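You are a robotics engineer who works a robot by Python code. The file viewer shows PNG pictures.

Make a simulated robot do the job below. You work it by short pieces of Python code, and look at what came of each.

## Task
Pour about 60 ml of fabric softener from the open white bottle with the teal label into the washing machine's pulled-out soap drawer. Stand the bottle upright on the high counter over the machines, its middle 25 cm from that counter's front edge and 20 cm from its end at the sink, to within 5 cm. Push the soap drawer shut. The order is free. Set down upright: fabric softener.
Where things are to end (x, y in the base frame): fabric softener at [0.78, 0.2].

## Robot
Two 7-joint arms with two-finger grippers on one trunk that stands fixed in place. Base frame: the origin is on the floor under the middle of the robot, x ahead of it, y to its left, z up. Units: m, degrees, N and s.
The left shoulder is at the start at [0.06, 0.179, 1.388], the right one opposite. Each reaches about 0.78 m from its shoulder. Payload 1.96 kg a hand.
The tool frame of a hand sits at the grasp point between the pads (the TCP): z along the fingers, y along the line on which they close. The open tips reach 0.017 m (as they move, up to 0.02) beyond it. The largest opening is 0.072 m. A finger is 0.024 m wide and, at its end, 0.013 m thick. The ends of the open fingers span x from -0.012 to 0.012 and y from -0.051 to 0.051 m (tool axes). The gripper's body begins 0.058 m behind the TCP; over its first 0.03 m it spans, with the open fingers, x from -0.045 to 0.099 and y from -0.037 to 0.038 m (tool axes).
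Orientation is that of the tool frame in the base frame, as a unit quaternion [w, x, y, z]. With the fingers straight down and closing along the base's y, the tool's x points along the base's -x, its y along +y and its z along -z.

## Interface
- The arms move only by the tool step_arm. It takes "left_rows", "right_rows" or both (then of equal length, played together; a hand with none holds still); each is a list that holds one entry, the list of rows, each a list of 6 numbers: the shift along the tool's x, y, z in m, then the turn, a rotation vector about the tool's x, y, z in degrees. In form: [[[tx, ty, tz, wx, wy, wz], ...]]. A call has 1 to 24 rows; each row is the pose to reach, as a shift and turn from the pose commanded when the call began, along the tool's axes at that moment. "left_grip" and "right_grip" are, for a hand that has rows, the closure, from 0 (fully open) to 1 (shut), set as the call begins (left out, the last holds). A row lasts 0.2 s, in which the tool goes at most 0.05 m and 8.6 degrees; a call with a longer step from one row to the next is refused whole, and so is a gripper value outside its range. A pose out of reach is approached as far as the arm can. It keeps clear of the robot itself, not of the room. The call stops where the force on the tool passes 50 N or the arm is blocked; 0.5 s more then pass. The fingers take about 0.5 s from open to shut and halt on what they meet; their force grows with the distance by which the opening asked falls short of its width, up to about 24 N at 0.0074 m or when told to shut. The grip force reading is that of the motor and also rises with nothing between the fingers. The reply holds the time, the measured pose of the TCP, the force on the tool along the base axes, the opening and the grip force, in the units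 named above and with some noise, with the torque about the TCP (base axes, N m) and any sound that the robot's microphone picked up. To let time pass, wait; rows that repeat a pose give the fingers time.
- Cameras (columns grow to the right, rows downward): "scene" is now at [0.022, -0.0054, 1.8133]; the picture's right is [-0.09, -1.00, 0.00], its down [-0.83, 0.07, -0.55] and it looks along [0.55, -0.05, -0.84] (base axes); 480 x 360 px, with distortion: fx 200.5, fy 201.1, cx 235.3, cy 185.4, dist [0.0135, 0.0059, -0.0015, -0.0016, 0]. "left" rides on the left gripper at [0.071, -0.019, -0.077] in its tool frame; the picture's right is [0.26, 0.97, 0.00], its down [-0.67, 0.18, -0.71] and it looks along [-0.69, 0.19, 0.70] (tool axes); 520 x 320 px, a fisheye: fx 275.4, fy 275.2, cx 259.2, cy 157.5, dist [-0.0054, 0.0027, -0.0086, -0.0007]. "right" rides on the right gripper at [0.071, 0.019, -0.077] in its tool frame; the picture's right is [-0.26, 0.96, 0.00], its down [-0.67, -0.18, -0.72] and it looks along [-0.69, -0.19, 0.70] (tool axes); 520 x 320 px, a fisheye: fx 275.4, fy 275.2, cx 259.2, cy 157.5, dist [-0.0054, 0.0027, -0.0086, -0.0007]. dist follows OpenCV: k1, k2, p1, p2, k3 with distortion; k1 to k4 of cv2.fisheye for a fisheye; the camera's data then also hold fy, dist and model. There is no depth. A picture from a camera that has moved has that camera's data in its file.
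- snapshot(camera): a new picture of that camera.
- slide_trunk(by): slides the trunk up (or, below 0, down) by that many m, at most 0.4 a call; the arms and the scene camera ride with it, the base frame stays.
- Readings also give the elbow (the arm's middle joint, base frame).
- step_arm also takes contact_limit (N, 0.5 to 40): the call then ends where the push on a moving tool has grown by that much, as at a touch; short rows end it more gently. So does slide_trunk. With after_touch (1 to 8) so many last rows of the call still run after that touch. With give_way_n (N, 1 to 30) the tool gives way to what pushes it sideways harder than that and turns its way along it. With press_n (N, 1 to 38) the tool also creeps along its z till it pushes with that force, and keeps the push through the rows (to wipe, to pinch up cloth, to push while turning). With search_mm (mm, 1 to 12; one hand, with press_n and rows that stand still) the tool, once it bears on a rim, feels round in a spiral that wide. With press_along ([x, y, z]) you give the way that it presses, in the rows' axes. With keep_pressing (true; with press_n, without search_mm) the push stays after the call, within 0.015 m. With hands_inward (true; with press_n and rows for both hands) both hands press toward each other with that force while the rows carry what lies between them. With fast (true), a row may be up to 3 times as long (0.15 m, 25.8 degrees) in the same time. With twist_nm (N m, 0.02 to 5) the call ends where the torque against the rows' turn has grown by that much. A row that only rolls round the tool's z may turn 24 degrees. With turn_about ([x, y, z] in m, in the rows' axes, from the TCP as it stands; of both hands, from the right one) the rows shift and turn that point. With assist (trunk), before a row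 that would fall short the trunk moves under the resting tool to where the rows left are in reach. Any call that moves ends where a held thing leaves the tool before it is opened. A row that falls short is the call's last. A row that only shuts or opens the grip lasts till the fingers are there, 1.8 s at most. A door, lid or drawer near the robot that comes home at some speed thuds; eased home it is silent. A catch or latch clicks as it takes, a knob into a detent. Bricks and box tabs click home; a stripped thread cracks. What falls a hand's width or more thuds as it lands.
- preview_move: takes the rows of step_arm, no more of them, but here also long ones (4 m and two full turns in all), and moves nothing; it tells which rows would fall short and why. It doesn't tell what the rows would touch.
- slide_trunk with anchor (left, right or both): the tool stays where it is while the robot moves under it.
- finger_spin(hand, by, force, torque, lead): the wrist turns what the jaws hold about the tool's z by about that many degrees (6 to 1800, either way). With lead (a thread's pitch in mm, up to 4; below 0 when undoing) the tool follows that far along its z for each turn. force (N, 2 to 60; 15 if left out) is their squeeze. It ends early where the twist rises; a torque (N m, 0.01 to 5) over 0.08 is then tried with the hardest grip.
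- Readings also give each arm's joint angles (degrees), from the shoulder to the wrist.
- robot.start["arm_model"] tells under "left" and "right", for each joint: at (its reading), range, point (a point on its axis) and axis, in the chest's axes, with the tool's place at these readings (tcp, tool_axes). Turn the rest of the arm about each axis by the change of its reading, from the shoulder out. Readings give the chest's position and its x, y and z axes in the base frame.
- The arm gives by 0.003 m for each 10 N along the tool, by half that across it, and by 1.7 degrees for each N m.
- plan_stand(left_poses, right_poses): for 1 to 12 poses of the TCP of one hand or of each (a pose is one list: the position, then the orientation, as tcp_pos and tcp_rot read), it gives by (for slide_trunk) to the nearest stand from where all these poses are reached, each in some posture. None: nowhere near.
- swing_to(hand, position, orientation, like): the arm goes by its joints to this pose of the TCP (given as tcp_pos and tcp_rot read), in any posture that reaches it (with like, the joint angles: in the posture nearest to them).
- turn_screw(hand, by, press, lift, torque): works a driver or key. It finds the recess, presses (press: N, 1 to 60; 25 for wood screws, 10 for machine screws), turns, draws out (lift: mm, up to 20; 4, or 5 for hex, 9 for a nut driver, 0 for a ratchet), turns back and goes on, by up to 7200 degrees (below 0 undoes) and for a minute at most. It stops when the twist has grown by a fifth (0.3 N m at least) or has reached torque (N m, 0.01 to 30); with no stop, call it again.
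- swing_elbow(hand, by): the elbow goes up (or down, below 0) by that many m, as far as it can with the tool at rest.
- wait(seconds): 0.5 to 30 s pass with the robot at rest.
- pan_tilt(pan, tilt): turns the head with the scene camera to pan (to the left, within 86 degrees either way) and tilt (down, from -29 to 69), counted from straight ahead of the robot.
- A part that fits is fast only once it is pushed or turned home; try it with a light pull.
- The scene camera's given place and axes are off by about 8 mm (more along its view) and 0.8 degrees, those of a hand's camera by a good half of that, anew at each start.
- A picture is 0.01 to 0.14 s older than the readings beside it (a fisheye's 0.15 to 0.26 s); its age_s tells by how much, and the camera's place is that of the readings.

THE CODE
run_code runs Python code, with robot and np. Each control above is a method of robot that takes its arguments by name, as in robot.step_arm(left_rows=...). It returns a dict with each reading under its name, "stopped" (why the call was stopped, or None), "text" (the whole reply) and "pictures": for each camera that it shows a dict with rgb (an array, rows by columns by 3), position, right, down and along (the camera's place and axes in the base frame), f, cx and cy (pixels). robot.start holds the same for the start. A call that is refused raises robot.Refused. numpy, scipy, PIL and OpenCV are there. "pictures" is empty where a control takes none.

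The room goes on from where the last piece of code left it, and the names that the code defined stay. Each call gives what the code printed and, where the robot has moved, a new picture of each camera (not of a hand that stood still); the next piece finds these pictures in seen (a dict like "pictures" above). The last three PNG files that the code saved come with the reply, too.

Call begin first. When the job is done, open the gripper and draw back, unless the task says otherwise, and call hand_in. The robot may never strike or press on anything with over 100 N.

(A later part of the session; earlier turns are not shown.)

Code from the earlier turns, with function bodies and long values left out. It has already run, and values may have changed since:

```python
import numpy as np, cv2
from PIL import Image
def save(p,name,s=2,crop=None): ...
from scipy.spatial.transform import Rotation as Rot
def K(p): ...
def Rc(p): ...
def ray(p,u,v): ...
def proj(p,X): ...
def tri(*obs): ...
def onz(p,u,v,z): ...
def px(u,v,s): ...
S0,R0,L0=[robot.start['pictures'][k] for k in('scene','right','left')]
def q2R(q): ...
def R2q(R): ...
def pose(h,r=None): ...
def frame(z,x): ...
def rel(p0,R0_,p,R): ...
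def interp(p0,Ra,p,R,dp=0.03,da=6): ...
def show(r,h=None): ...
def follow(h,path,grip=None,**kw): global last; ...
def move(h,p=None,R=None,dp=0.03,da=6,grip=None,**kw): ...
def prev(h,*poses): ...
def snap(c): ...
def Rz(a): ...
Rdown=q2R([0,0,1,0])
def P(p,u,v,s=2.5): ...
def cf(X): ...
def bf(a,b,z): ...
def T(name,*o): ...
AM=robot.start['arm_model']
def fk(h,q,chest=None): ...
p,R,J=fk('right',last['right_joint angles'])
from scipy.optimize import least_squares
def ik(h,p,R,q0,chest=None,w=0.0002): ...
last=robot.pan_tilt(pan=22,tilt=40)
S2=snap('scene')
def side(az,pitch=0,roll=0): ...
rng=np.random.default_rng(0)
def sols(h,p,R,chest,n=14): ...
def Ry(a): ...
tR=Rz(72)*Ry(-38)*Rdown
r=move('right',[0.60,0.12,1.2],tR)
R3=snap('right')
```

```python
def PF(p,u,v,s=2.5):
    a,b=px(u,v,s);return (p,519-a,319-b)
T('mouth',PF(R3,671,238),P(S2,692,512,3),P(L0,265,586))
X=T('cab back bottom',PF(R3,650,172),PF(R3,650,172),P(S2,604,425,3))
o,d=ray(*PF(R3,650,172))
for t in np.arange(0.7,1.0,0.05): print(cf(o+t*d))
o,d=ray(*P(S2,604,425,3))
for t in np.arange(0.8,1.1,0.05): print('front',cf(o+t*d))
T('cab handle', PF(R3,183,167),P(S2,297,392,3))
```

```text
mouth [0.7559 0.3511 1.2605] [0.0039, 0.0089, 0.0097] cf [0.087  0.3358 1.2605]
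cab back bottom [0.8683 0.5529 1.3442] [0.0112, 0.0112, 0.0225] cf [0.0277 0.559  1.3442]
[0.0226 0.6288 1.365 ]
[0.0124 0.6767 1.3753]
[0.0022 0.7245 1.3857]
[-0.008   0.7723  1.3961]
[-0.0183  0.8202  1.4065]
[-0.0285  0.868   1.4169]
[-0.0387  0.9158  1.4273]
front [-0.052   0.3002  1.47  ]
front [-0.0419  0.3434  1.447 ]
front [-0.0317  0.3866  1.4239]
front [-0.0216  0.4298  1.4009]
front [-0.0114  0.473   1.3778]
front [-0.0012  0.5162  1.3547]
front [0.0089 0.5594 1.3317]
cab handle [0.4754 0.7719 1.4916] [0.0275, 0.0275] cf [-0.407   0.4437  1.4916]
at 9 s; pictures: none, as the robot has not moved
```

```python
for s in (2,2,5,5,10):
    last=robot.wait(seconds=s);print(s,last['left_contact_force'],last['left_wrist_torque'],last['right_contact_force'],last['right_wrist_torque'])
print(last['text'])
```

```text
2 [-0.1, 0.2, 0.4] [-0.01, 0.0, -0.01] [-0.5, 0.3, 1.2] [-0.01, 0.0, 0.04]
2 [0.0, 0.4, 0.1] [0.01, 0.0, 0.0] [0.1, 0.3, 0.3] [-0.03, 0.01, 0.01]
5 [-0.6, -1.1, 0.4] [-0.01, 0.01, 0.01] [-0.3, -1.1, 0.0] [-0.01, 0.02, 0.01]
5 [-0.2, -0.1, 0.2] [-0.02, -0.02, -0.02] [0.7, 0.3, -1.3] [0.02, -0.03, 0.01]
10 [0.1, 0.1, -0.6] [0.02, 0.02, 0.02] [0.3, -0.3, 0.2] [-0.02, 0.02, 0.0]
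t: 33.0
left_tcp_pos: [0.3303, 0.538, 1.389]
left_tcp_rot: [-0.001, 0.0, 1.0, -0.001]
left_contact_force: [0.1, 0.1, -0.6]
left_mean force: [-0.01, 0.04, -0.03]
left_wrist_torque: [0.02, 0.02, 0.02]
left_finger_gap: 0.0719
left_finger_force: 0.2
left_joint angles: [3.9, 51.7, -85.0, 82.0, -128.5, -91.1, 95.4]
left_elbow: [0.2711, 0.2262, 1.5531]
right_tcp_pos: [0.6008, 0.1189, 1.2022]
right_tcp_rot: [0.264, -0.556, 0.764, 0.193]
right_contact_force: [0.3, -0.3, 0.2]
right_mean force: [0.05, -0.05, -0.05]
right_wrist_torque: [-0.02, 0.02, 0.0]
right_finger_gap: 0.072
right_finger_force: 0.0
right_joint angles: [-0.4, 67.1, 38.4, 61.5, -3.6, 35.8, -58.7]
right_elbow: [0.3195, -0.156, 1.4671]
trunk travel left (down, up): [-0.933, 0.057]
chest position: [0.0042, 0.0013, 1.388]
chest axes: [[1.0, 0.0, -0.0024], [0.0, 1.0, -0.0013], [0.0024, 0.0013, 1.0]]
head pan, tilt: [22.1, 40.1]
at 33 s; pictures: scene
```

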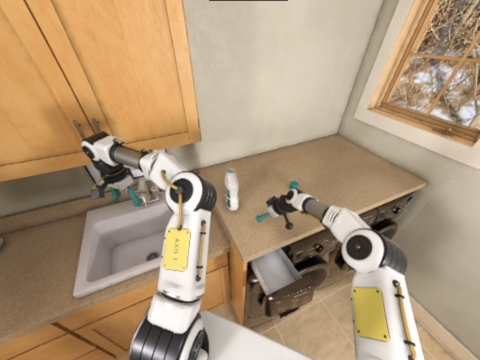

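```python
for s in (1,1,1,1,3,3,3,3,10,10,10):
    last=robot.wait(seconds=s);print(s,last['left_mean force'],last['right_mean force'])
```

```text
1 [0.11, 0.03, 0.13] [0.07, 0.16, 0.1]
1 [-0.2, -0.1, -0.13] [-0.04, 0.27, 0.09]
1 [-0.08, 0.13, -0.36] [-0.23, -0.12, -0.04]
1 [0.05, -0.07, -0.03] [-0.15, 0.15, -0.12]
3 [0.11, -0.05, -0.09] [0.04, -0.05, -0.12]
3 [0.08, -0.15, 0.14] [-0.17, -0.08, -0.06]
3 [0.09, 0.1, -0.06] [0.1, -0.16, -0.03]
3 [-0.02, 0.01, -0.1] [-0.08, -0.06, 0.09]
10 [-0.05, 0.07, 0.09] [0.0, 0.03, 0.05]
10 [0.01, 0.08, 0.01] [0.02, 0.03, 0.06]
10 [0.01, 0.12, 0.02] [0.0, -0.07, 0.01]
at 79 s; pictures: scene
```

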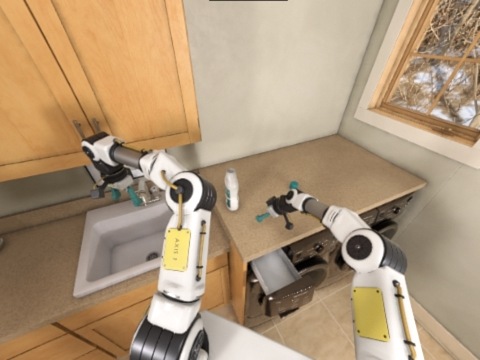

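```python
tR=Rz(-32)*Ry(-36)*Rdown
prev('left',([0.55,0.46,1.21],tR))
r=move('left',[0.55,0.46,1.21],tR);show(r,'left')
L1=snap('left');save(L1['rgb'][::-1,::-1],'l.png',2.5)
```

```text
every row is in reach
left pos [0.5517, 0.4606, 1.2116] rot [0.295, 0.262, 0.915, -0.086] F [-0.1, -0.1, -0.9] T [0.01, -0.02, -0.01] gap 0.0719 0.1 
   j [12.5, 66.4, -50.3, 69.9, -92.0, -74.2, 69.8] elb [0.3038, 0.2612, 1.476]
t 81.5 stopped None chest [0.0043, 0.0014, 1.3872]
at 81 s; pictures: scene, left, l.png
```

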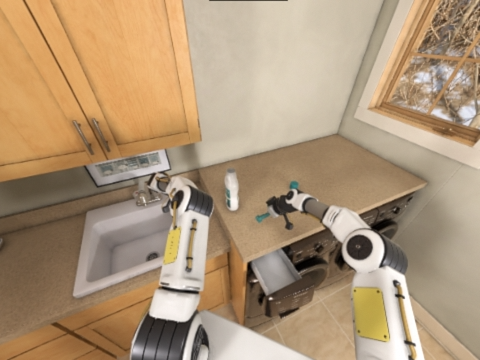

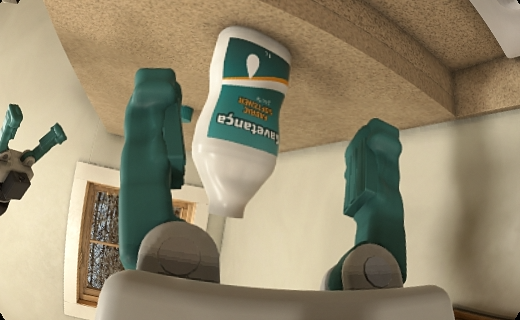

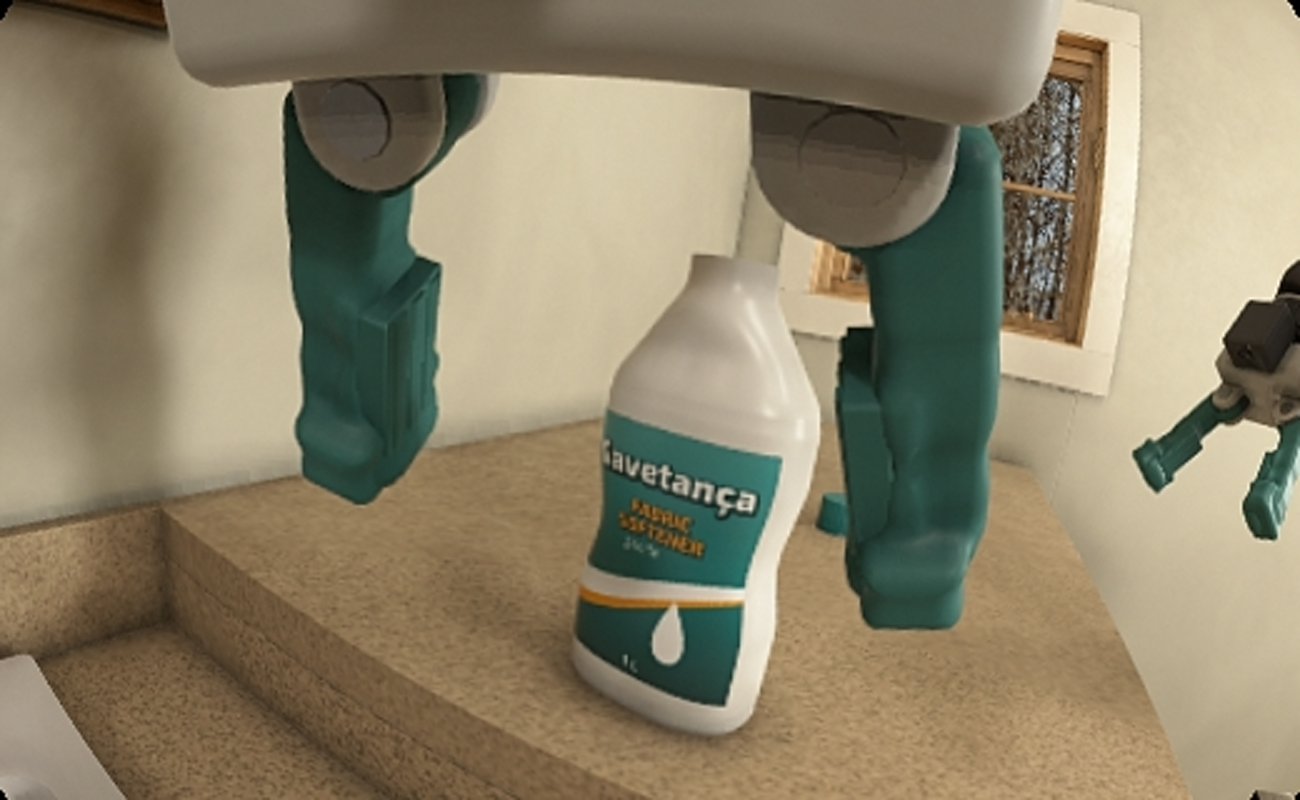

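```python
Bm=T('mouth',PF(R3,671,238),PF(L1,735,261))
def rect(p,c,az=None,w=0.09,z0=1.0,z1=1.28,ppm=3000):
    d=np.array(c)[:2]-p['position'][:2];a=np.arctan2(d[1],d[0]) if az is None else np.radians(az)
    rt=np.array([np.sin(a),-np.cos(a),0])
    us=np.arange(-w,w,1/ppm);zs=np.arange(z1,z0,-1/ppm)
    U,Z=np.meshgrid(us,zs)
    X=np.array([c[0],c[1],0])+U[...,None]*rt+Z[...,None]*np.array([0,0,1])
    uv=proj(p,X.reshape(-1,3)).reshape(*U.shape,2).astype(np.float32)
    im=cv2.remap(np.asarray(p['rgb']).astype(np.uint8),uv[...,0],uv[...,1],cv2.INTER_CUBIC)
    for u in np.arange(-0.08,0.081,0.02):
        x=int((u+w)*ppm);cv2.line(im,(x,0),(x,im.shape[0]),(255,0,0) if abs(u)<1e-6 else (0,0,255),1)
    for z in np.arange(z0,z1,0.02):
        y=int((z1-z)*ppm);cv2.line(im,(0,y),(im.shape[1],y),(0,0,255),1);cv2.putText(im,'%.2f'%z,(0,y-2),0,0.5,(255,255,0))
    print('view az',np.degrees(a),'dist',np.linalg.norm(d),p['position'])
    return im
Image.fromarray(np.hstack([rect(R3,Bm),rect(L1,Bm)])).save('a.png')
```

```text
mouth [0.7586 0.3483 1.2575] [0.0043, 0.0043] cf [0.0909 0.3357 1.2575]
view az 57.22137916887937 dist 0.3838020998845167 [0.5508 0.0256 1.2196]
view az -26.12984902846899 dist 0.33948423501807123 [0.4538 0.4978 1.2322]
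at 81 s; pictures: a.png
```

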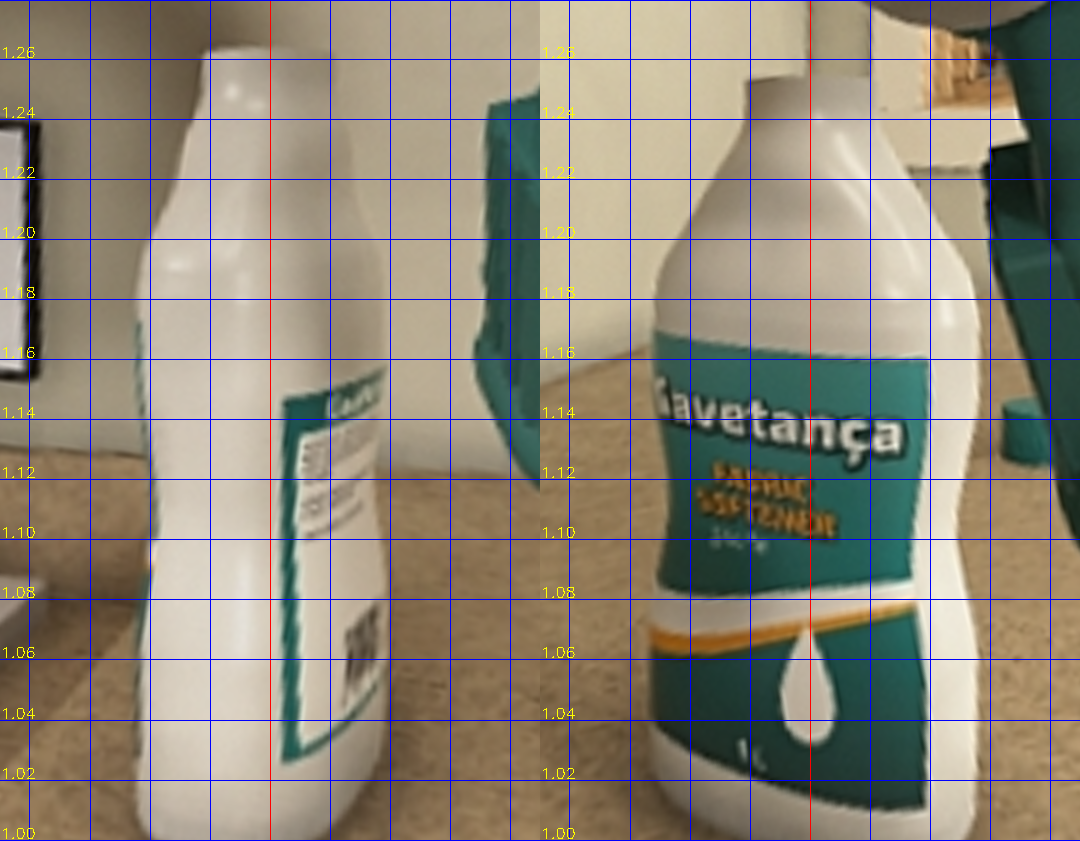

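```python
def pourpose(az,roll,mouth,h=0.145,pitch=0):
    R=side(az,pitch,roll);return np.array(mouth)-R.apply([h,0,0.005]),R
for cz in (1.27,1.38):
  ch=np.array([0.002,0.002,cz])
  for az,sg in ((-44,-1),(-20,-1),(0,-1),(0,1),(25,1),(45,1)):
    print('cz',cz,'az',az,'sg',sg)
    for q0 in ([17,88,42,60,26,-56,119],[-4,85,-27,60,-95,41,-47]):
        q=np.array(q0,float)
        for roll in (0,45,90):
            p,R=pourpose(az,sg*roll,bf(0.14,-0.09,1.02+0.17*np.cos(np.radians(roll))))
            q,e,ea=ik('left',p,R,q,ch)
            print('   ',roll,p.round(2),q.round(0),round(e,3),round(ea,1),fk('left',q,ch)[2][3].round(2))
```

```text
cz 1.27 az -44 sg -1
    0 [0.49 0.01 1.04] [ 26.  73.  29. 114. -56. -68. 161.] 0.0 0.0 [0.31 0.28 1.32]
    45 [ 0.42 -0.06  1.04] [ 43. 100.  48. 122. -57. -54. 170.] 0.0 0.0 [0.27 0.34 1.2 ]
    90 [ 0.39 -0.09  1.02] [ 83. 145.  42. 121. -58. -18. 170.] 0.0 0.0 [0.1  0.31 1.03]
    0 [0.49 0.01 1.04] [-117.  153.  -58.  115. -119.   53.  101.] 0.006 4.1 [0.04 0.07 1.02]
    45 [ 0.42 -0.06  1.04] [-127.  135.  -52.  121. -124.   53.  135.] 0.005 1.5 [-0.02  0.02  1.06]
    90 [ 0.39 -0.09  1.02] [-127.  125.  -50.  120. -123.   53.  168.] 0.006 1.9 [-0.04 -0.    1.1 ]
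cz 1.27 az -20 sg -1
    0 [0.49 0.01 1.04] [ 24.  80.  38. 119. -28. -83. 141.] 0.0 0.0 [0.32 0.27 1.29]
    45 [ 0.46 -0.09  1.04] [ 19.  99.  52. 113. -29. -85. 165.] 0.0 0.0 [0.32 0.24 1.21]
    90 [ 0.44 -0.13  1.02] [ 45. 153.  67. 108. -58. -53. 170.] 0.003 1.8 [0.16 0.24 1.02]
    0 [0.49 0.01 1.04] [-100.  114.  -56.  119. -131.   53.   72.] 0.0 0.0 [ 0.05 -0.06  1.14]
    45 [ 0.46 -0.09  1.04] [-102.   97.  -50.  113. -124.   51.   91.] 0.0 0.0 [ 0.03 -0.09  1.22]
    90 [ 0.44 -0.13  1.02] [ -99.   91.  -45.  107. -119.   53.  122.] 0.0 0.0 [ 0.04 -0.09  1.24]
cz 1.27 az 0 sg -1
    0 [0.49 0.01 1.04] [  13.   83.   42.  115.   -5. -101.  138.] 0.0 0.0 [0.33 0.22 1.28]
    45 [ 0.49 -0.09  1.04] [   4.  100.   57.   98.  -11. -100.  166.] 0.0 0.0 [0.32 0.17 1.21]
    90 [ 0.49 -0.14  1.02] [  6. 153. 104.  90. -59. -72. 170.] 0.007 4.0 [0.19 0.16 1.03]
    0 [0.49 0.01 1.04] [ -86.   85.  -44.  115. -117.   53.   31.] 0.0 0.0 [ 0.1  -0.09  1.27]
    45 [ 0.49 -0.09  1.04] [ -84.   81.  -38.   98. -104.   53.   51.] 0.0 0.0 [ 0.11 -0.09  1.28]
    90 [ 0.49 -0.14  1.02] [-83.  85. -36.  87. -96.  53.  86.] 0.0 0.0 [ 0.11 -0.09  1.27]
cz 1.27 az 0 sg 1
    0 [0.49 0.01 1.04] [  13.   83.   42.  115.   -5. -101.  138.] 0.0 0.0 [0.33 0.22 1.28]
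    45 [0.49 0.11 1.04] [ 12.  70.  22. 122.  -4. -99. 114.] 0.0 0.0 [0.32 0.22 1.33]
    90 [0.49 0.15 1.02] [   2.   70.    6.  120.    0. -100.   84.] 0.0 0.0 [0.32 0.18 1.33]
    0 [0.49 0.01 1.04] [ -86.   85.  -44.  115. -117.   53.   31.] 0.0 0.0 [ 0.1  -0.09  1.27]
    45 [0.49 0.11 1.04] [ -87.  103.  -49.  122. -124.   53.   13.] 0.0 0.0 [ 0.1  -0.08  1.19]
    90 [0.49 0.15 1.02] [ -91.  119.  -50.  120. -120.   48.  -19.] 0.0 0.0 [ 0.08 -0.05  1.12]
cz 1.27 az 25 sg 1
    0 [0.49 0.01 1.04] [  -4.   83.   42.  100.   28. -113.  144.] 0.0 0.0 [0.33 0.14 1.28]
    45 [0.45 0.1  1.04] [  -3.   73.   27.  119.   36. -113.  120.] 0.0 0.0 [0.33 0.15 1.32]
    90 [0.43 0.14 1.02] [ -10.   72.   15.  122.   41. -110.   88.] 0.0 0.0 [0.32 0.12 1.32]
    0 [0.49 0.01 1.04] [-80.  80. -38. 100. -78.  53.  -9.] 0.0 0.0 [ 0.13 -0.08  1.29]
    45 [0.45 0.1  1.04] [-84.  82. -38. 119. -89.  50. -31.] 0.0 0.0 [ 0.11 -0.09  1.28]
    90 [0.43 0.14 1.02] [-84.  88. -36. 122. -91.  50. -66.] 0.0 0.0 [ 0.11 -0.09  1.25]
cz 1.27 az 45 sg 1
    0 [0.49 0.   1.04] [ -19.   82.   35.   82.   58. -113.  149.] 0.0 0.0 [0.31 0.07 1.28]
    45 [0.42 0.08 1.04] [ -18.   73.   26.  107.   69. -113.  125.] 0.0 0.0 [0.31 0.08 1.32]
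    90 [0.39 0.11 1.02] [ -21.   74.   21.  113.   73. -111.   89.] 0.0 0.0 [0.31 0.07 1.32]
    0 [0.49 0.   1.04] [-91. 105. -66.  82.  -8.  53. -57.] 0.0 0.1 [ 0.08 -0.08  1.19]
    45 [0.42 0.08 1.04] [-101.   96.  -52.  107.  -23.   44.  -83.] 0.0 0.0 [ 0.03 -0.09  1.22]
    90 [0.39 0.11 1.02] [ -99.   91.  -43.  113.  -36.   46. -111.] 0.0 0.0 [ 0.04 -0.09  1.24]
cz 1.38 az -44 sg -1
    0 [0.49 0.01 1.04] [ 12.  90.  16.  93. -54. -79. 168.] 0.0 0.0 [0.33 0.22 1.35]
    45 [ 0.42 -0.06  1.04] [ 65. 136.  46. 103. -90. -29. 170.] 0.003 2.2 [0.15 0.32 1.17]
    90 [ 0.39 -0.09  1.02] [100. 153.  30. 107. -66.  -6. 170.] 0.013 7.8 [0.06 0.28 1.13]
    0 [0.49 0.01 1.04] [-111.  153.  -55.   96. -106.   53.   79.] 0.006 4.3 [0.05 0.07 1.13]
    45 [ 0.42 -0.06  1.04] [-126.  142.  -46.  101. -105.   53.  115.] 0.0 0.0 [-0.    0.05  1.15]
    90 [ 0.39 -0.09  1.02] [-126.  137.  -44.   98. -103.   53.  151.] 0.0 0.0 [-0.02  0.03  1.17]
cz 1.38 az -20 sg -1
    0 [0.49 0.01 1.04] [ 12.  96.  27.  98. -31. -87. 150.] 0.0 0.0 [0.32 0.22 1.32]
    45 [ 0.46 -0.09  1.04] [ 18. 119.  49.  92. -45. -79. 170.] 0.0 0.0 [0.28 0.23 1.23]
    90 [ 0.44 -0.13  1.02] [ 45. 153.  64.  97. -55. -49. 170.] 0.021 13.2 [0.16 0.24 1.13]
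    0 [0.49 0.01 1.04] [ -95.  125.  -49.   98. -112.   53.   56.] 0.0 0.0 [ 0.07 -0.03  1.21]
    45 [ 0.46 -0.09  1.04] [ -96.  112.  -44.   92. -108.   53.   80.] 0.0 0.0 [ 0.06 -0.06  1.25]
    90 [ 0.44 -0.13  1.02] [ -95.  112.  -42.   84. -102.   53.  115.] 0.0 0.0 [ 0.06 -0.06  1.26]
cz 1.38 az 0 sg -1
    0 [0.49 0.01 1.04] [  5. 100.  33.  94. -10. -99. 145.] 0.0 0.0 [0.32 0.18 1.31]
    45 [ 0.49 -0.09  1.04] [  1. 120.  58.  76. -25. -92. 170.] 0.0 0.0 [0.29 0.15 1.23]
    90 [ 0.49 -0.14  1.02] [  5. 153. 101.  78. -53. -68. 170.] 0.027 16.1 [0.19 0.16 1.14]
    0 [0.49 0.01 1.04] [ -83.  106.  -40.   94. -101.   53.   26.] 0.0 0.0 [ 0.11 -0.07  1.28]
    45 [ 0.49 -0.09  1.04] [-82. 104. -38.  76. -89.  53.  47.] 0.0 0.0 [ 0.12 -0.07  1.29]
    90 [ 0.49 -0.14  1.02] [-81. 110. -41.  61. -78.  53.  80.] 0.0 0.0 [ 0.12 -0.06  1.26]
cz 1.38 az 0 sg 1
    0 [0.49 0.01 1.04] [  5. 100.  33.  94. -10. -99. 145.] 0.0 0.0 [0.32 0.18 1.31]
    45 [0.49 0.11 1.04] [   4.   91.   14.  100.   -4. -101.  120.] 0.0 0.0 [0.33 0.19 1.34]
    90 [0.49 0.15 1.02] [  -5.   93.    1.   98.    5. -100.   90.] 0.0 0.0 [0.33 0.16 1.33]
    0 [0.49 0.01 1.04] [ -83.  106.  -40.   94. -101.   53.   26.] 0.0 0.0 [ 0.11 -0.07  1.28]
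    45 [0.49 0.11 1.04] [ -84.  119.  -43.  100. -105.   52.    1.] 0.0 0.0 [ 0.11 -0.04  1.23]
    90 [0.49 0.15 1.02] [ -84.  128.  -44.   98. -102.   51.  -38.] 0.0 0.0 [ 0.1  -0.01  1.19]
cz 1.38 az 25 sg 1
    0 [0.49 0.01 1.04] [  -6.  105.   42.   78.   15. -110.  144.] 0.0 0.0 [0.31 0.13 1.29]
    45 [0.45 0.1  1.04] [  -4.   96.   25.   97.   26. -113.  119.] 0.0 0.0 [0.32 0.15 1.32]
    90 [0.43 0.14 1.02] [ -10.   95.   14.   99.   35. -110.   87.] 0.0 0.0 [0.32 0.12 1.32]
    0 [0.49 0.01 1.04] [-80. 103. -40.  78. -62.  53. -13.] 0.0 0.0 [ 0.13 -0.07  1.29]
    45 [0.45 0.1  1.04] [-84. 105. -35.  97. -72.  50. -35.] 0.0 0.0 [ 0.11 -0.07  1.28]
    90 [0.43 0.14 1.02] [-82. 108. -31.  99. -77.  52. -72.] 0.0 0.0 [ 0.11 -0.06  1.27]
cz 1.38 az 45 sg 1
    0 [0.49 0.   1.04] [ -18.  110.   47.   57.   32. -113.  142.] 0.0 0.0 [0.29 0.08 1.27]
    45 [0.42 0.08 1.04] [ -19.   96.   25.   86.   60. -113.  124.] 0.0 0.0 [0.31 0.08 1.32]
    90 [0.39 0.11 1.02] [ -22.   97.   20.   91.   66. -111.   89.] 0.0 0.0 [0.3  0.07 1.32]
    0 [0.49 0.   1.04] [-88. 119. -65.  68.  -0.  53. -52.] 0.009 5.3 [ 0.1  -0.05  1.24]
    45 [0.42 0.08 1.04] [-97. 114. -48.  86. -13.  52. -81.] 0.0 0.0 [ 0.06 -0.06  1.25]
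    90 [0.39 0.11 1.02] [ -95.  110.  -38.   91.  -26.   52. -112.] 0.0 0.0 [ 0.06 -0.07  1.26]
at 81 s; pictures: none, as the robot has not moved
```

```python
r=move('right',[0.50,-0.30,1.33],Rz(100)*Rdown);show(r,'right')
p,R=pose('left')
r=move('left',[0.46,0.42,1.33],R);show(r,'left')
ch=np.array(last['chest position'])
tp=np.array([0.58,0.22,1.30]);tR=side(38,10)
q1,e,ea=ik('left',tp,tR,[17,70,30,90,26,-86,119],ch);print(q1,e,ea)
q0=np.array(last['left_joint angles'])
for s in np.linspace(0,1,11):
    p,R,J=fk('left',q0+(q1-q0)*s);print(round(s,1),p,cf(p),J[3],J[5])
```

```text
off by 0.19951656572826226 20.897379267066004
right pos [0.5421, -0.1134, 1.2733] rot [0.12, -0.687, 0.712, 0.088] F [0.0, -0.1, -0.6] T [-0.03, -0.01, 0.01] gap 0.072 0.0 
   j [20.3, 38.9, 29.9, 86.0, -1.8, 54.9, -83.8] elb [0.2468, -0.2304, 1.5776]
t 84.5 stopped None chest [0.0028, 0.0024, 1.3877]
left pos [0.4574, 0.4186, 1.3324] rot [0.297, 0.263, 0.914, -0.083] F [-0.1, -0.2, 0.0] T [0.01, -0.01, -0.01] gap 0.0719 0.0 
   j [-3.4, 40.4, -64.3, 98.6, -105.0, -79.1, 65.1] elb [0.2498, 0.196, 1.5835]
t 86.7 stopped None chest [0.0024, 0.0003, 1.3864]
[ 32.5767  52.0264  50.7906 112.1075  39.6171 -83.2728 133.4608] 5.425581897606072e-06 0.0013490139680942962
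0.0 [0.4549 0.4172 1.3336] [-0.1754  0.1742  1.3336] [0.2478 0.1973 1.5832] [0.3604 0.4748 1.4856]
0.1 [0.5035 0.3717 1.3181] [-0.1088  0.1753  1.3181] [0.2546 0.2055 1.5755] [0.3829 0.4564 1.4348]
0.2 [0.543  0.3316 1.3145] [-0.0526  0.1739  1.3145] [0.2602 0.2135 1.5681] [0.4011 0.4304 1.3884]
0.3 [0.5737 0.3005 1.3189] [-0.0089  0.1728  1.3189] [0.2648 0.2212 1.5612] [0.4154 0.3976 1.3481]
0.4 [0.5961 0.2797 1.3268] [0.0217 0.1735 1.3268] [0.2682 0.2288 1.5549] [0.4262 0.3593 1.3157]
0.5 [0.6108 0.2683 1.3337] [0.0402 0.1754 1.3337] [0.2705 0.2364 1.5495] [0.4339 0.3169 1.2926]
0.6 [0.6181 0.263  1.3361] [0.0491 0.1767 1.3361] [0.2717 0.2439 1.5449] [0.439  0.272  1.2796]
0.7 [0.6183 0.2596 1.3324] [0.0516 0.1744 1.3324] [0.2718 0.2516 1.5414] [0.4416 0.2266 1.2773]
0.8 [0.6117 0.2536 1.3234] [0.0511 0.1655 1.3234] [0.2707 0.2596 1.5388] [0.4418 0.1826 1.2857]
0.9 [0.5989 0.2411 1.3113] [0.0505 0.1477 1.3113] [0.2685 0.2679 1.5371] [0.4394 0.1419 1.3045]
1.0 [0.58 0.22 1.3 ] [0.0516 0.1193 1.3   ] [0.265  0.2767 1.5364] [0.4341 0.1061 1.3326]
at 87 s; pictures: scene, right, left
```

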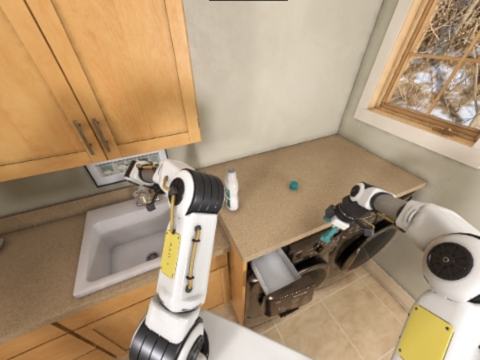

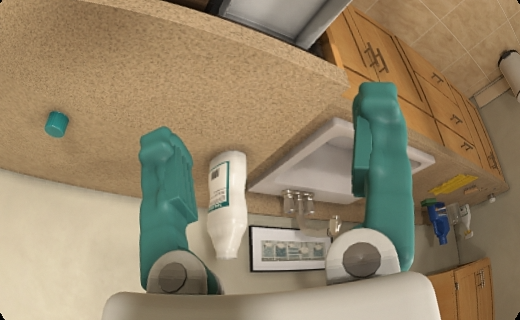

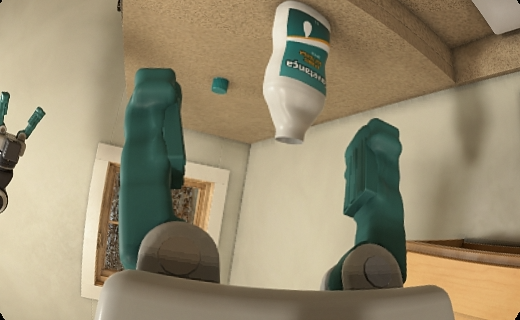

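```python
R4=seen['right'];L2=seen['left']
ch2=np.array([0.002,0.002,1.27])
for tp,tR in (([0.55,-0.24,1.10],side(85,0)),([0.55,-0.22,1.12],side(80,10))):
    print(tp)
    for q in sols('right',tp,tR,ch2,10): print(q.round(0),fk('right',q,ch2)[2][3])
```

```text
[0.55, -0.24, 1.1]
[ 48. 125. 129.  47. 129. -98. -91.] [ 0.2345 -0.3337  1.1315]
[  21.   83.  -15.   47.  -91. -113. -133.] [ 0.3103 -0.2844  1.27  ]
[ 50. 124. 123.  47. 134. -97. -92.] [ 0.2333 -0.3395  1.1368]
[0.55, -0.22, 1.12]
[  53.   78.   48.   68. -152.  -75. -120.] [ 0.2415 -0.378   1.3019]
[ 64. 103.  85.  68. 162. -73. -97.] [ 0.2077 -0.3976  1.2078]
at 87 s; pictures: none, as the robot has not moved
```

```python
tp=[0.42,-0.30,1.24];tR=Rz(100)*Rdown
q,e,ea=ik('right',np.array(tp),tR,[30,30,20,110,-20,45,-79]);print(q,e,ea)
last=robot.swing_to(hand='right',position=tp,orientation=R2q(tR),like=[float(a) for a in q]);show(last,'right')
last=robot.swing_to(hand='left',position=[0.58,0.22,1.30],orientation=R2q(side(38,10)),like=[float(a) for a in q1]);show(last,'left')
```

```text
[  41.9788   24.2382   26.7085  112.8747  -14.92     46.2686 -106.8862] 3.2813651385269472e-06 0.001956430131006904
right pos [0.4198, -0.3005, 1.2402] rot [0.001, 0.766, -0.643, 0.002] F [0.4, 0.2, -0.2] T [0.03, 0.01, -0.01] gap 0.072 0.1 
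   j [41.9, 23.7, 26.0, 113.4, -14.3, 45.8, -107.8] elb [0.1717, -0.2603, 1.6216]
t 88.0 stopped None chest [0.0021, 0.0002, 1.3865]
left pos [0.579, 0.2203, 1.2995] rot [-0.208, 0.724, 0.249, 0.608] F [0.6, -0.1, -0.3] T [0.0, -0.04, 0.04] gap 0.0719 0.1 
   j [32.5, 51.4, 50.7, 112.9, 39.7, -83.5, 134.2] elb [0.2632, 0.2754, 1.5379]
t 91.6 stopped None chest [0.0038, -0.0007, 1.3856]
at 92 s; pictures: scene, right, left
```

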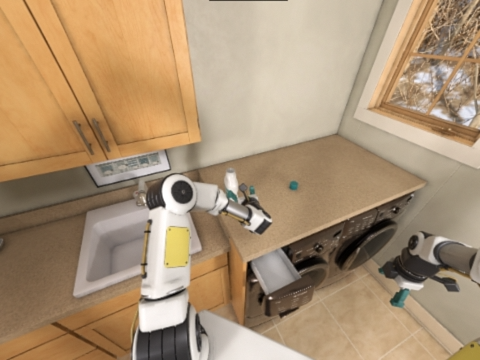

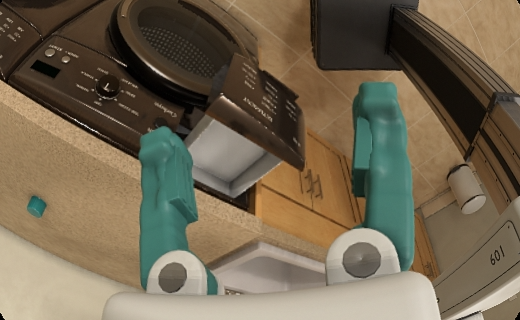

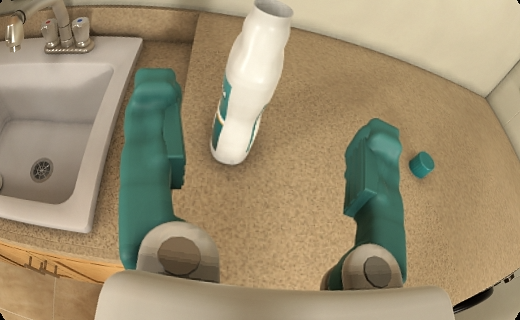

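```python
L3=snap('left')
last=robot.slide_trunk(by=-0.11);show(last)
L4=snap('left')
save(L3,'l.png',4,(160,0,360,200))
Image.fromarray(np.hstack([rect(L3,Bm,z0=0.96),rect(L4,Bm,z0=0.96)])).save('a.png')
```

```text
left pos [0.58, 0.2203, 1.1908] rot [-0.208, 0.724, 0.249, 0.609] F [0.5, -0.1, -0.5] T [0.02, 0.0, -0.02] gap 0.0719 0.1 
   j [32.6, 51.6, 50.8, 112.7, 39.6, -83.5, 134.0] elb [0.2642, 0.2753, 1.4297]
right pos [0.4176, -0.3008, 1.1311] rot [0.002, 0.766, -0.643, 0.001] F [0.3, -0.2, -0.4] T [-0.02, -0.02, -0.02] gap 0.072 0.0 
   j [42.1, 23.6, 26.5, 113.5, -14.7, 45.9, -107.3] elb [0.1721, -0.2577, 1.514]
t 93.5 stopped None chest [0.0021, 0.0002, 1.2771]
view az 32.17685212914417 dist 0.2857820893441512 [0.5167 0.1961 1.3831]
view az 32.072879291495795 dist 0.28510260876171967 [0.517  0.1969 1.2746]
at 94 s; pictures: scene, right, left, l.png, a.png
```

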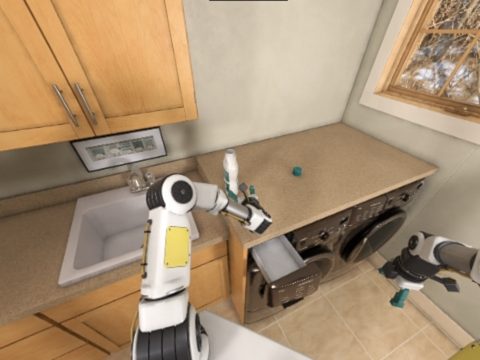

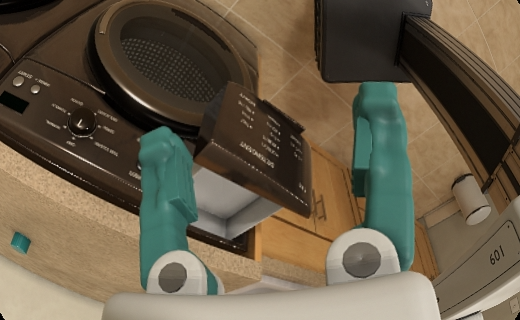

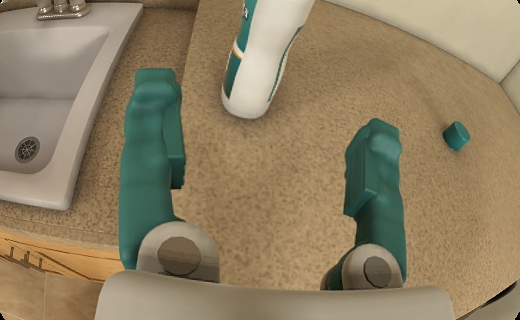

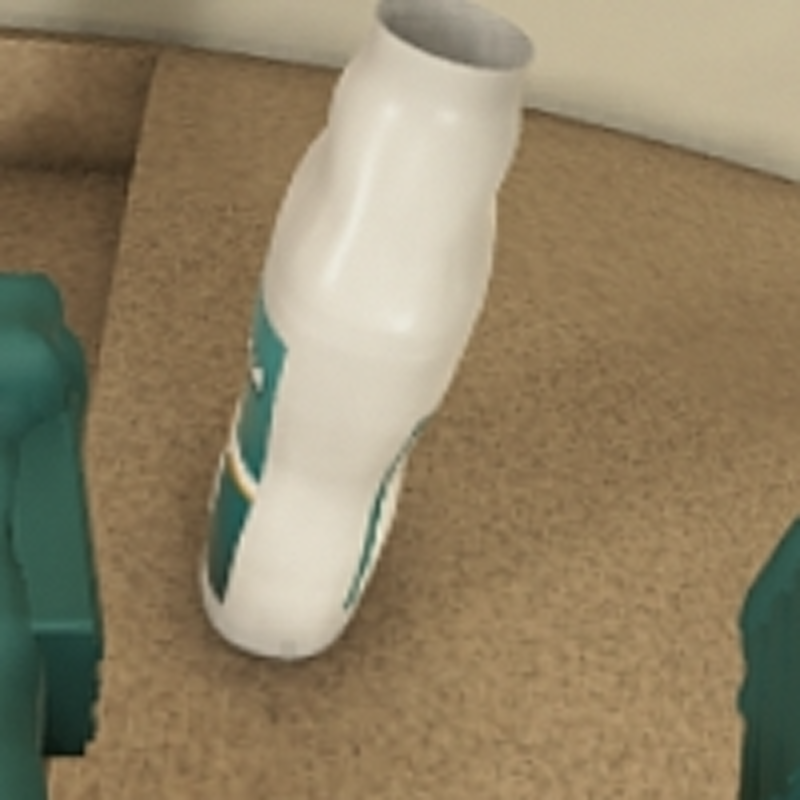

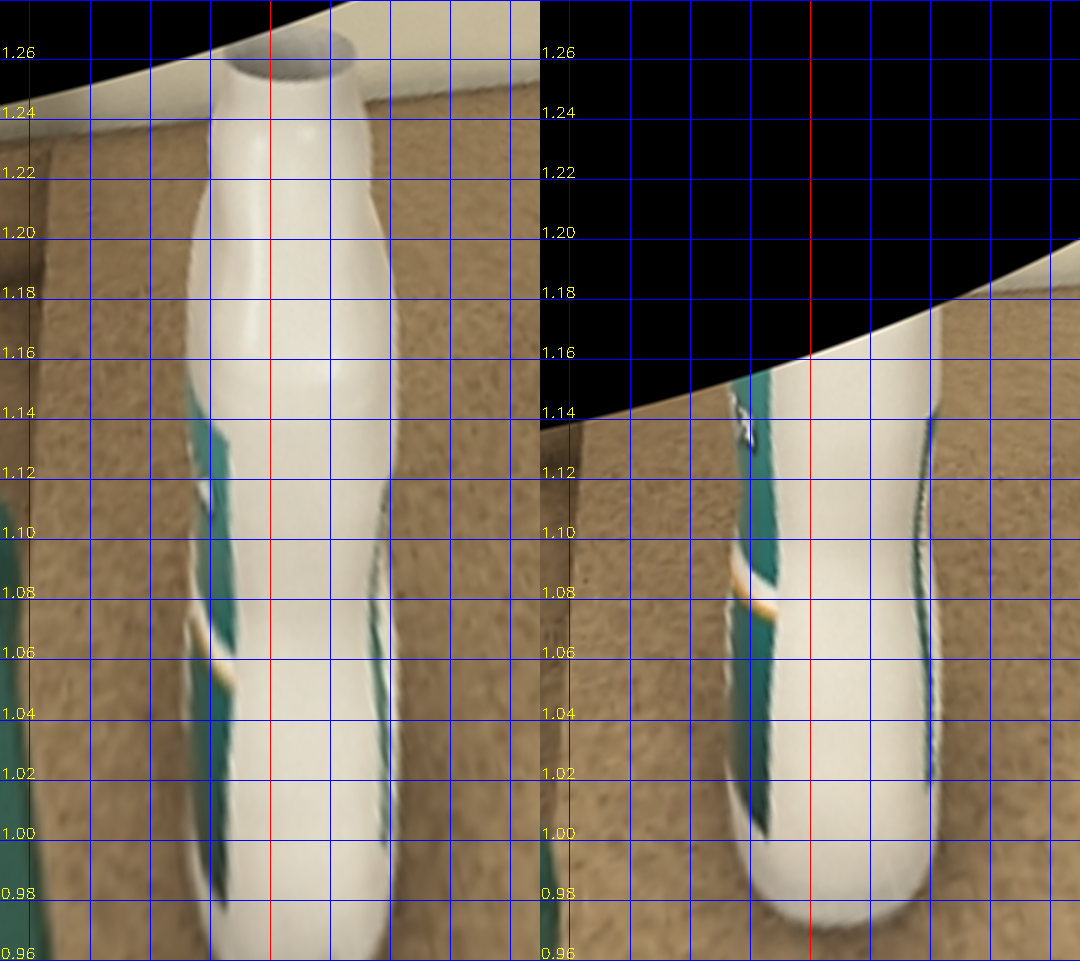

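```python
last=robot.step_arm(left_rows=[[[0,0,0,0,0,0]]],left_grip=1.0)
last=robot.wait(seconds=0.6)
Lc=snap('left');pc,Rcl=pose('left')
im=cv2.resize(np.asarray(Lc['rgb']).astype(np.uint8),None,fx=4,fy=4,interpolation=cv2.INTER_CUBIC)
for z in (0.017,0.0,-0.015,-0.03):
    for x in (0.012,):
        uv=proj(Lc,pc+Rcl.apply([x,0,z]))[0];cv2.circle(im,(int(uv[0]*4+1.5),int(uv[1]*4+1.5)),4,(255,0,0),-1);print(z,uv)
Image.fromarray(im[200:1200,600:1600]).save('a.png')
last=robot.step_arm(left_rows=[[[0,0,0,0,0,0]]],left_grip=0.0)
AZ=33;dv=np.array([np.cos(np.radians(AZ)),np.sin(np.radians(AZ)),0])
Bc=np.array([0.760,0.345,1.11])
prev('left',(Bc-0.14*dv,side(AZ)),(Bc,side(AZ)),(Bc+[0,0,0.05],side(AZ)))
r=move('left',Bc-0.14*dv,side(AZ),dp=0.02);show(r,'left')
L5=snap('left');save(L5,'l.png',2.5)
```

```text
0.017 [267.8848  97.2278]
0.0 [268.9947 122.7286]
-0.015 [270.1711 151.5744]
-0.03 [271.5446 188.2078]
every row is in reach
left pos [0.6432, 0.2694, 1.1095] rot [-0.201, 0.679, 0.2, 0.677] F [-0.1, 0.7, -0.3] T [-0.01, 0.01, -0.01] gap 0.072 0.1 
   j [27.3, 70.0, 35.8, 92.5, 16.6, -79.8, 142.0] elb [0.3026, 0.2788, 1.3459]
t 98.0 stopped None chest [0.0035, -0.0005, 1.2784]
at 98 s; pictures: scene, left, a.png, l.png
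```

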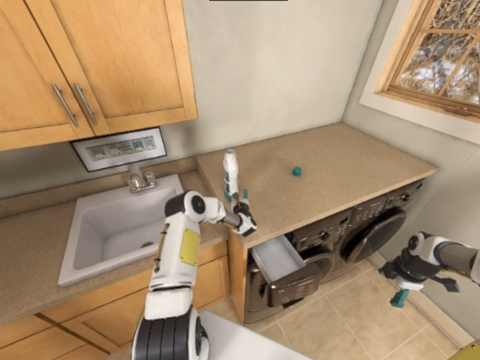

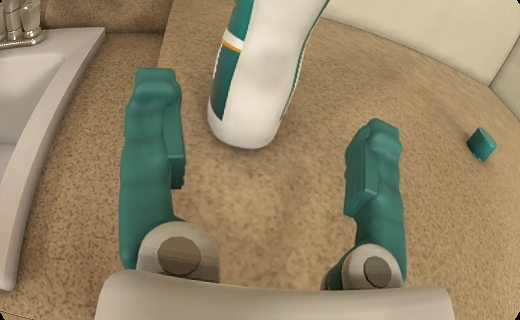

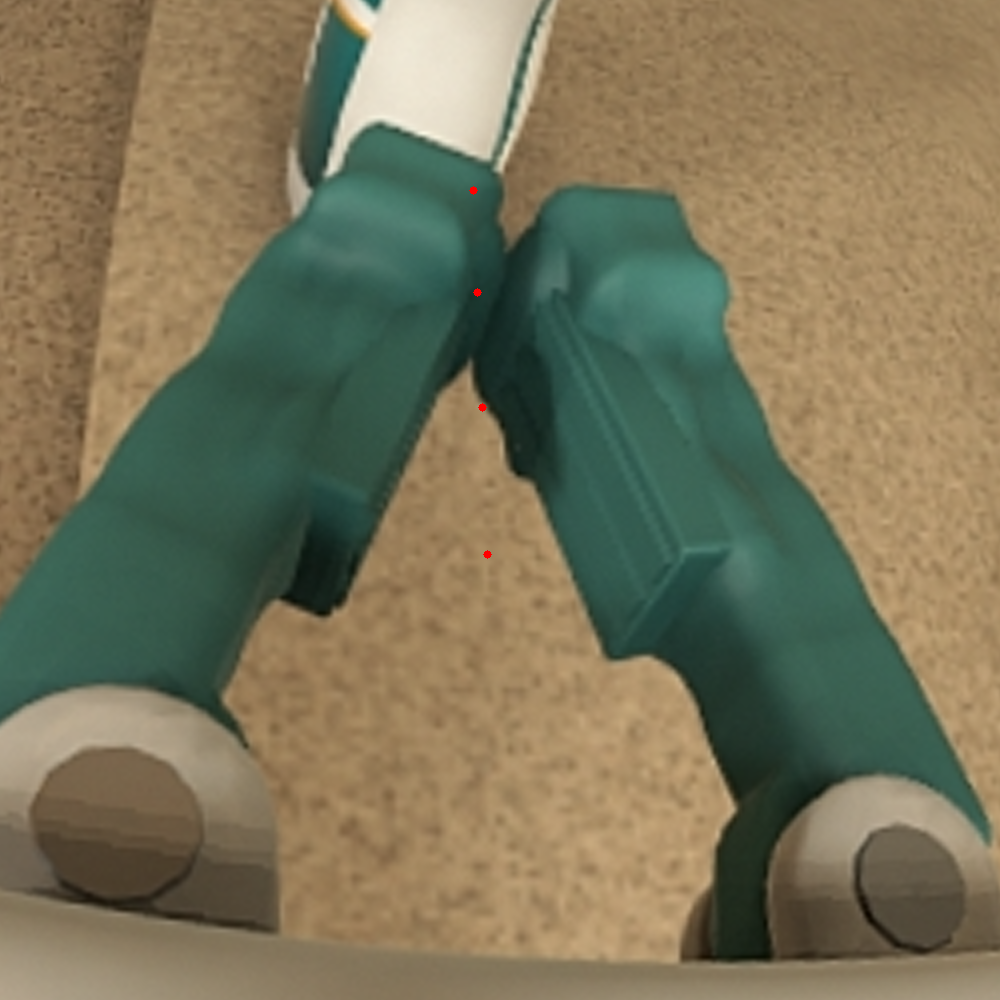

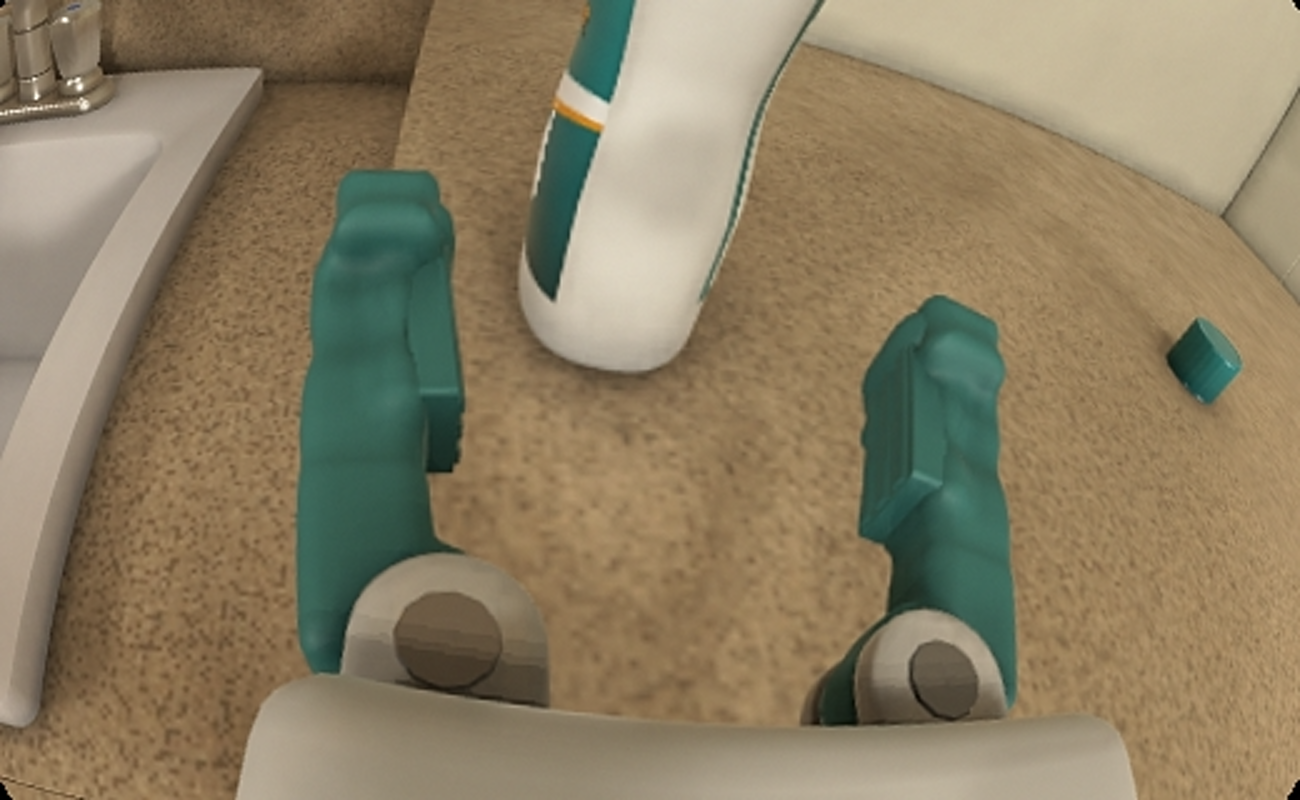

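```python
save(L2,'a.png',2.5);save(L3,'b.png',2.5);save(L4,'c.png',2.5)
```

```text
at 98 s; pictures: a.png, b.png, c.png
```

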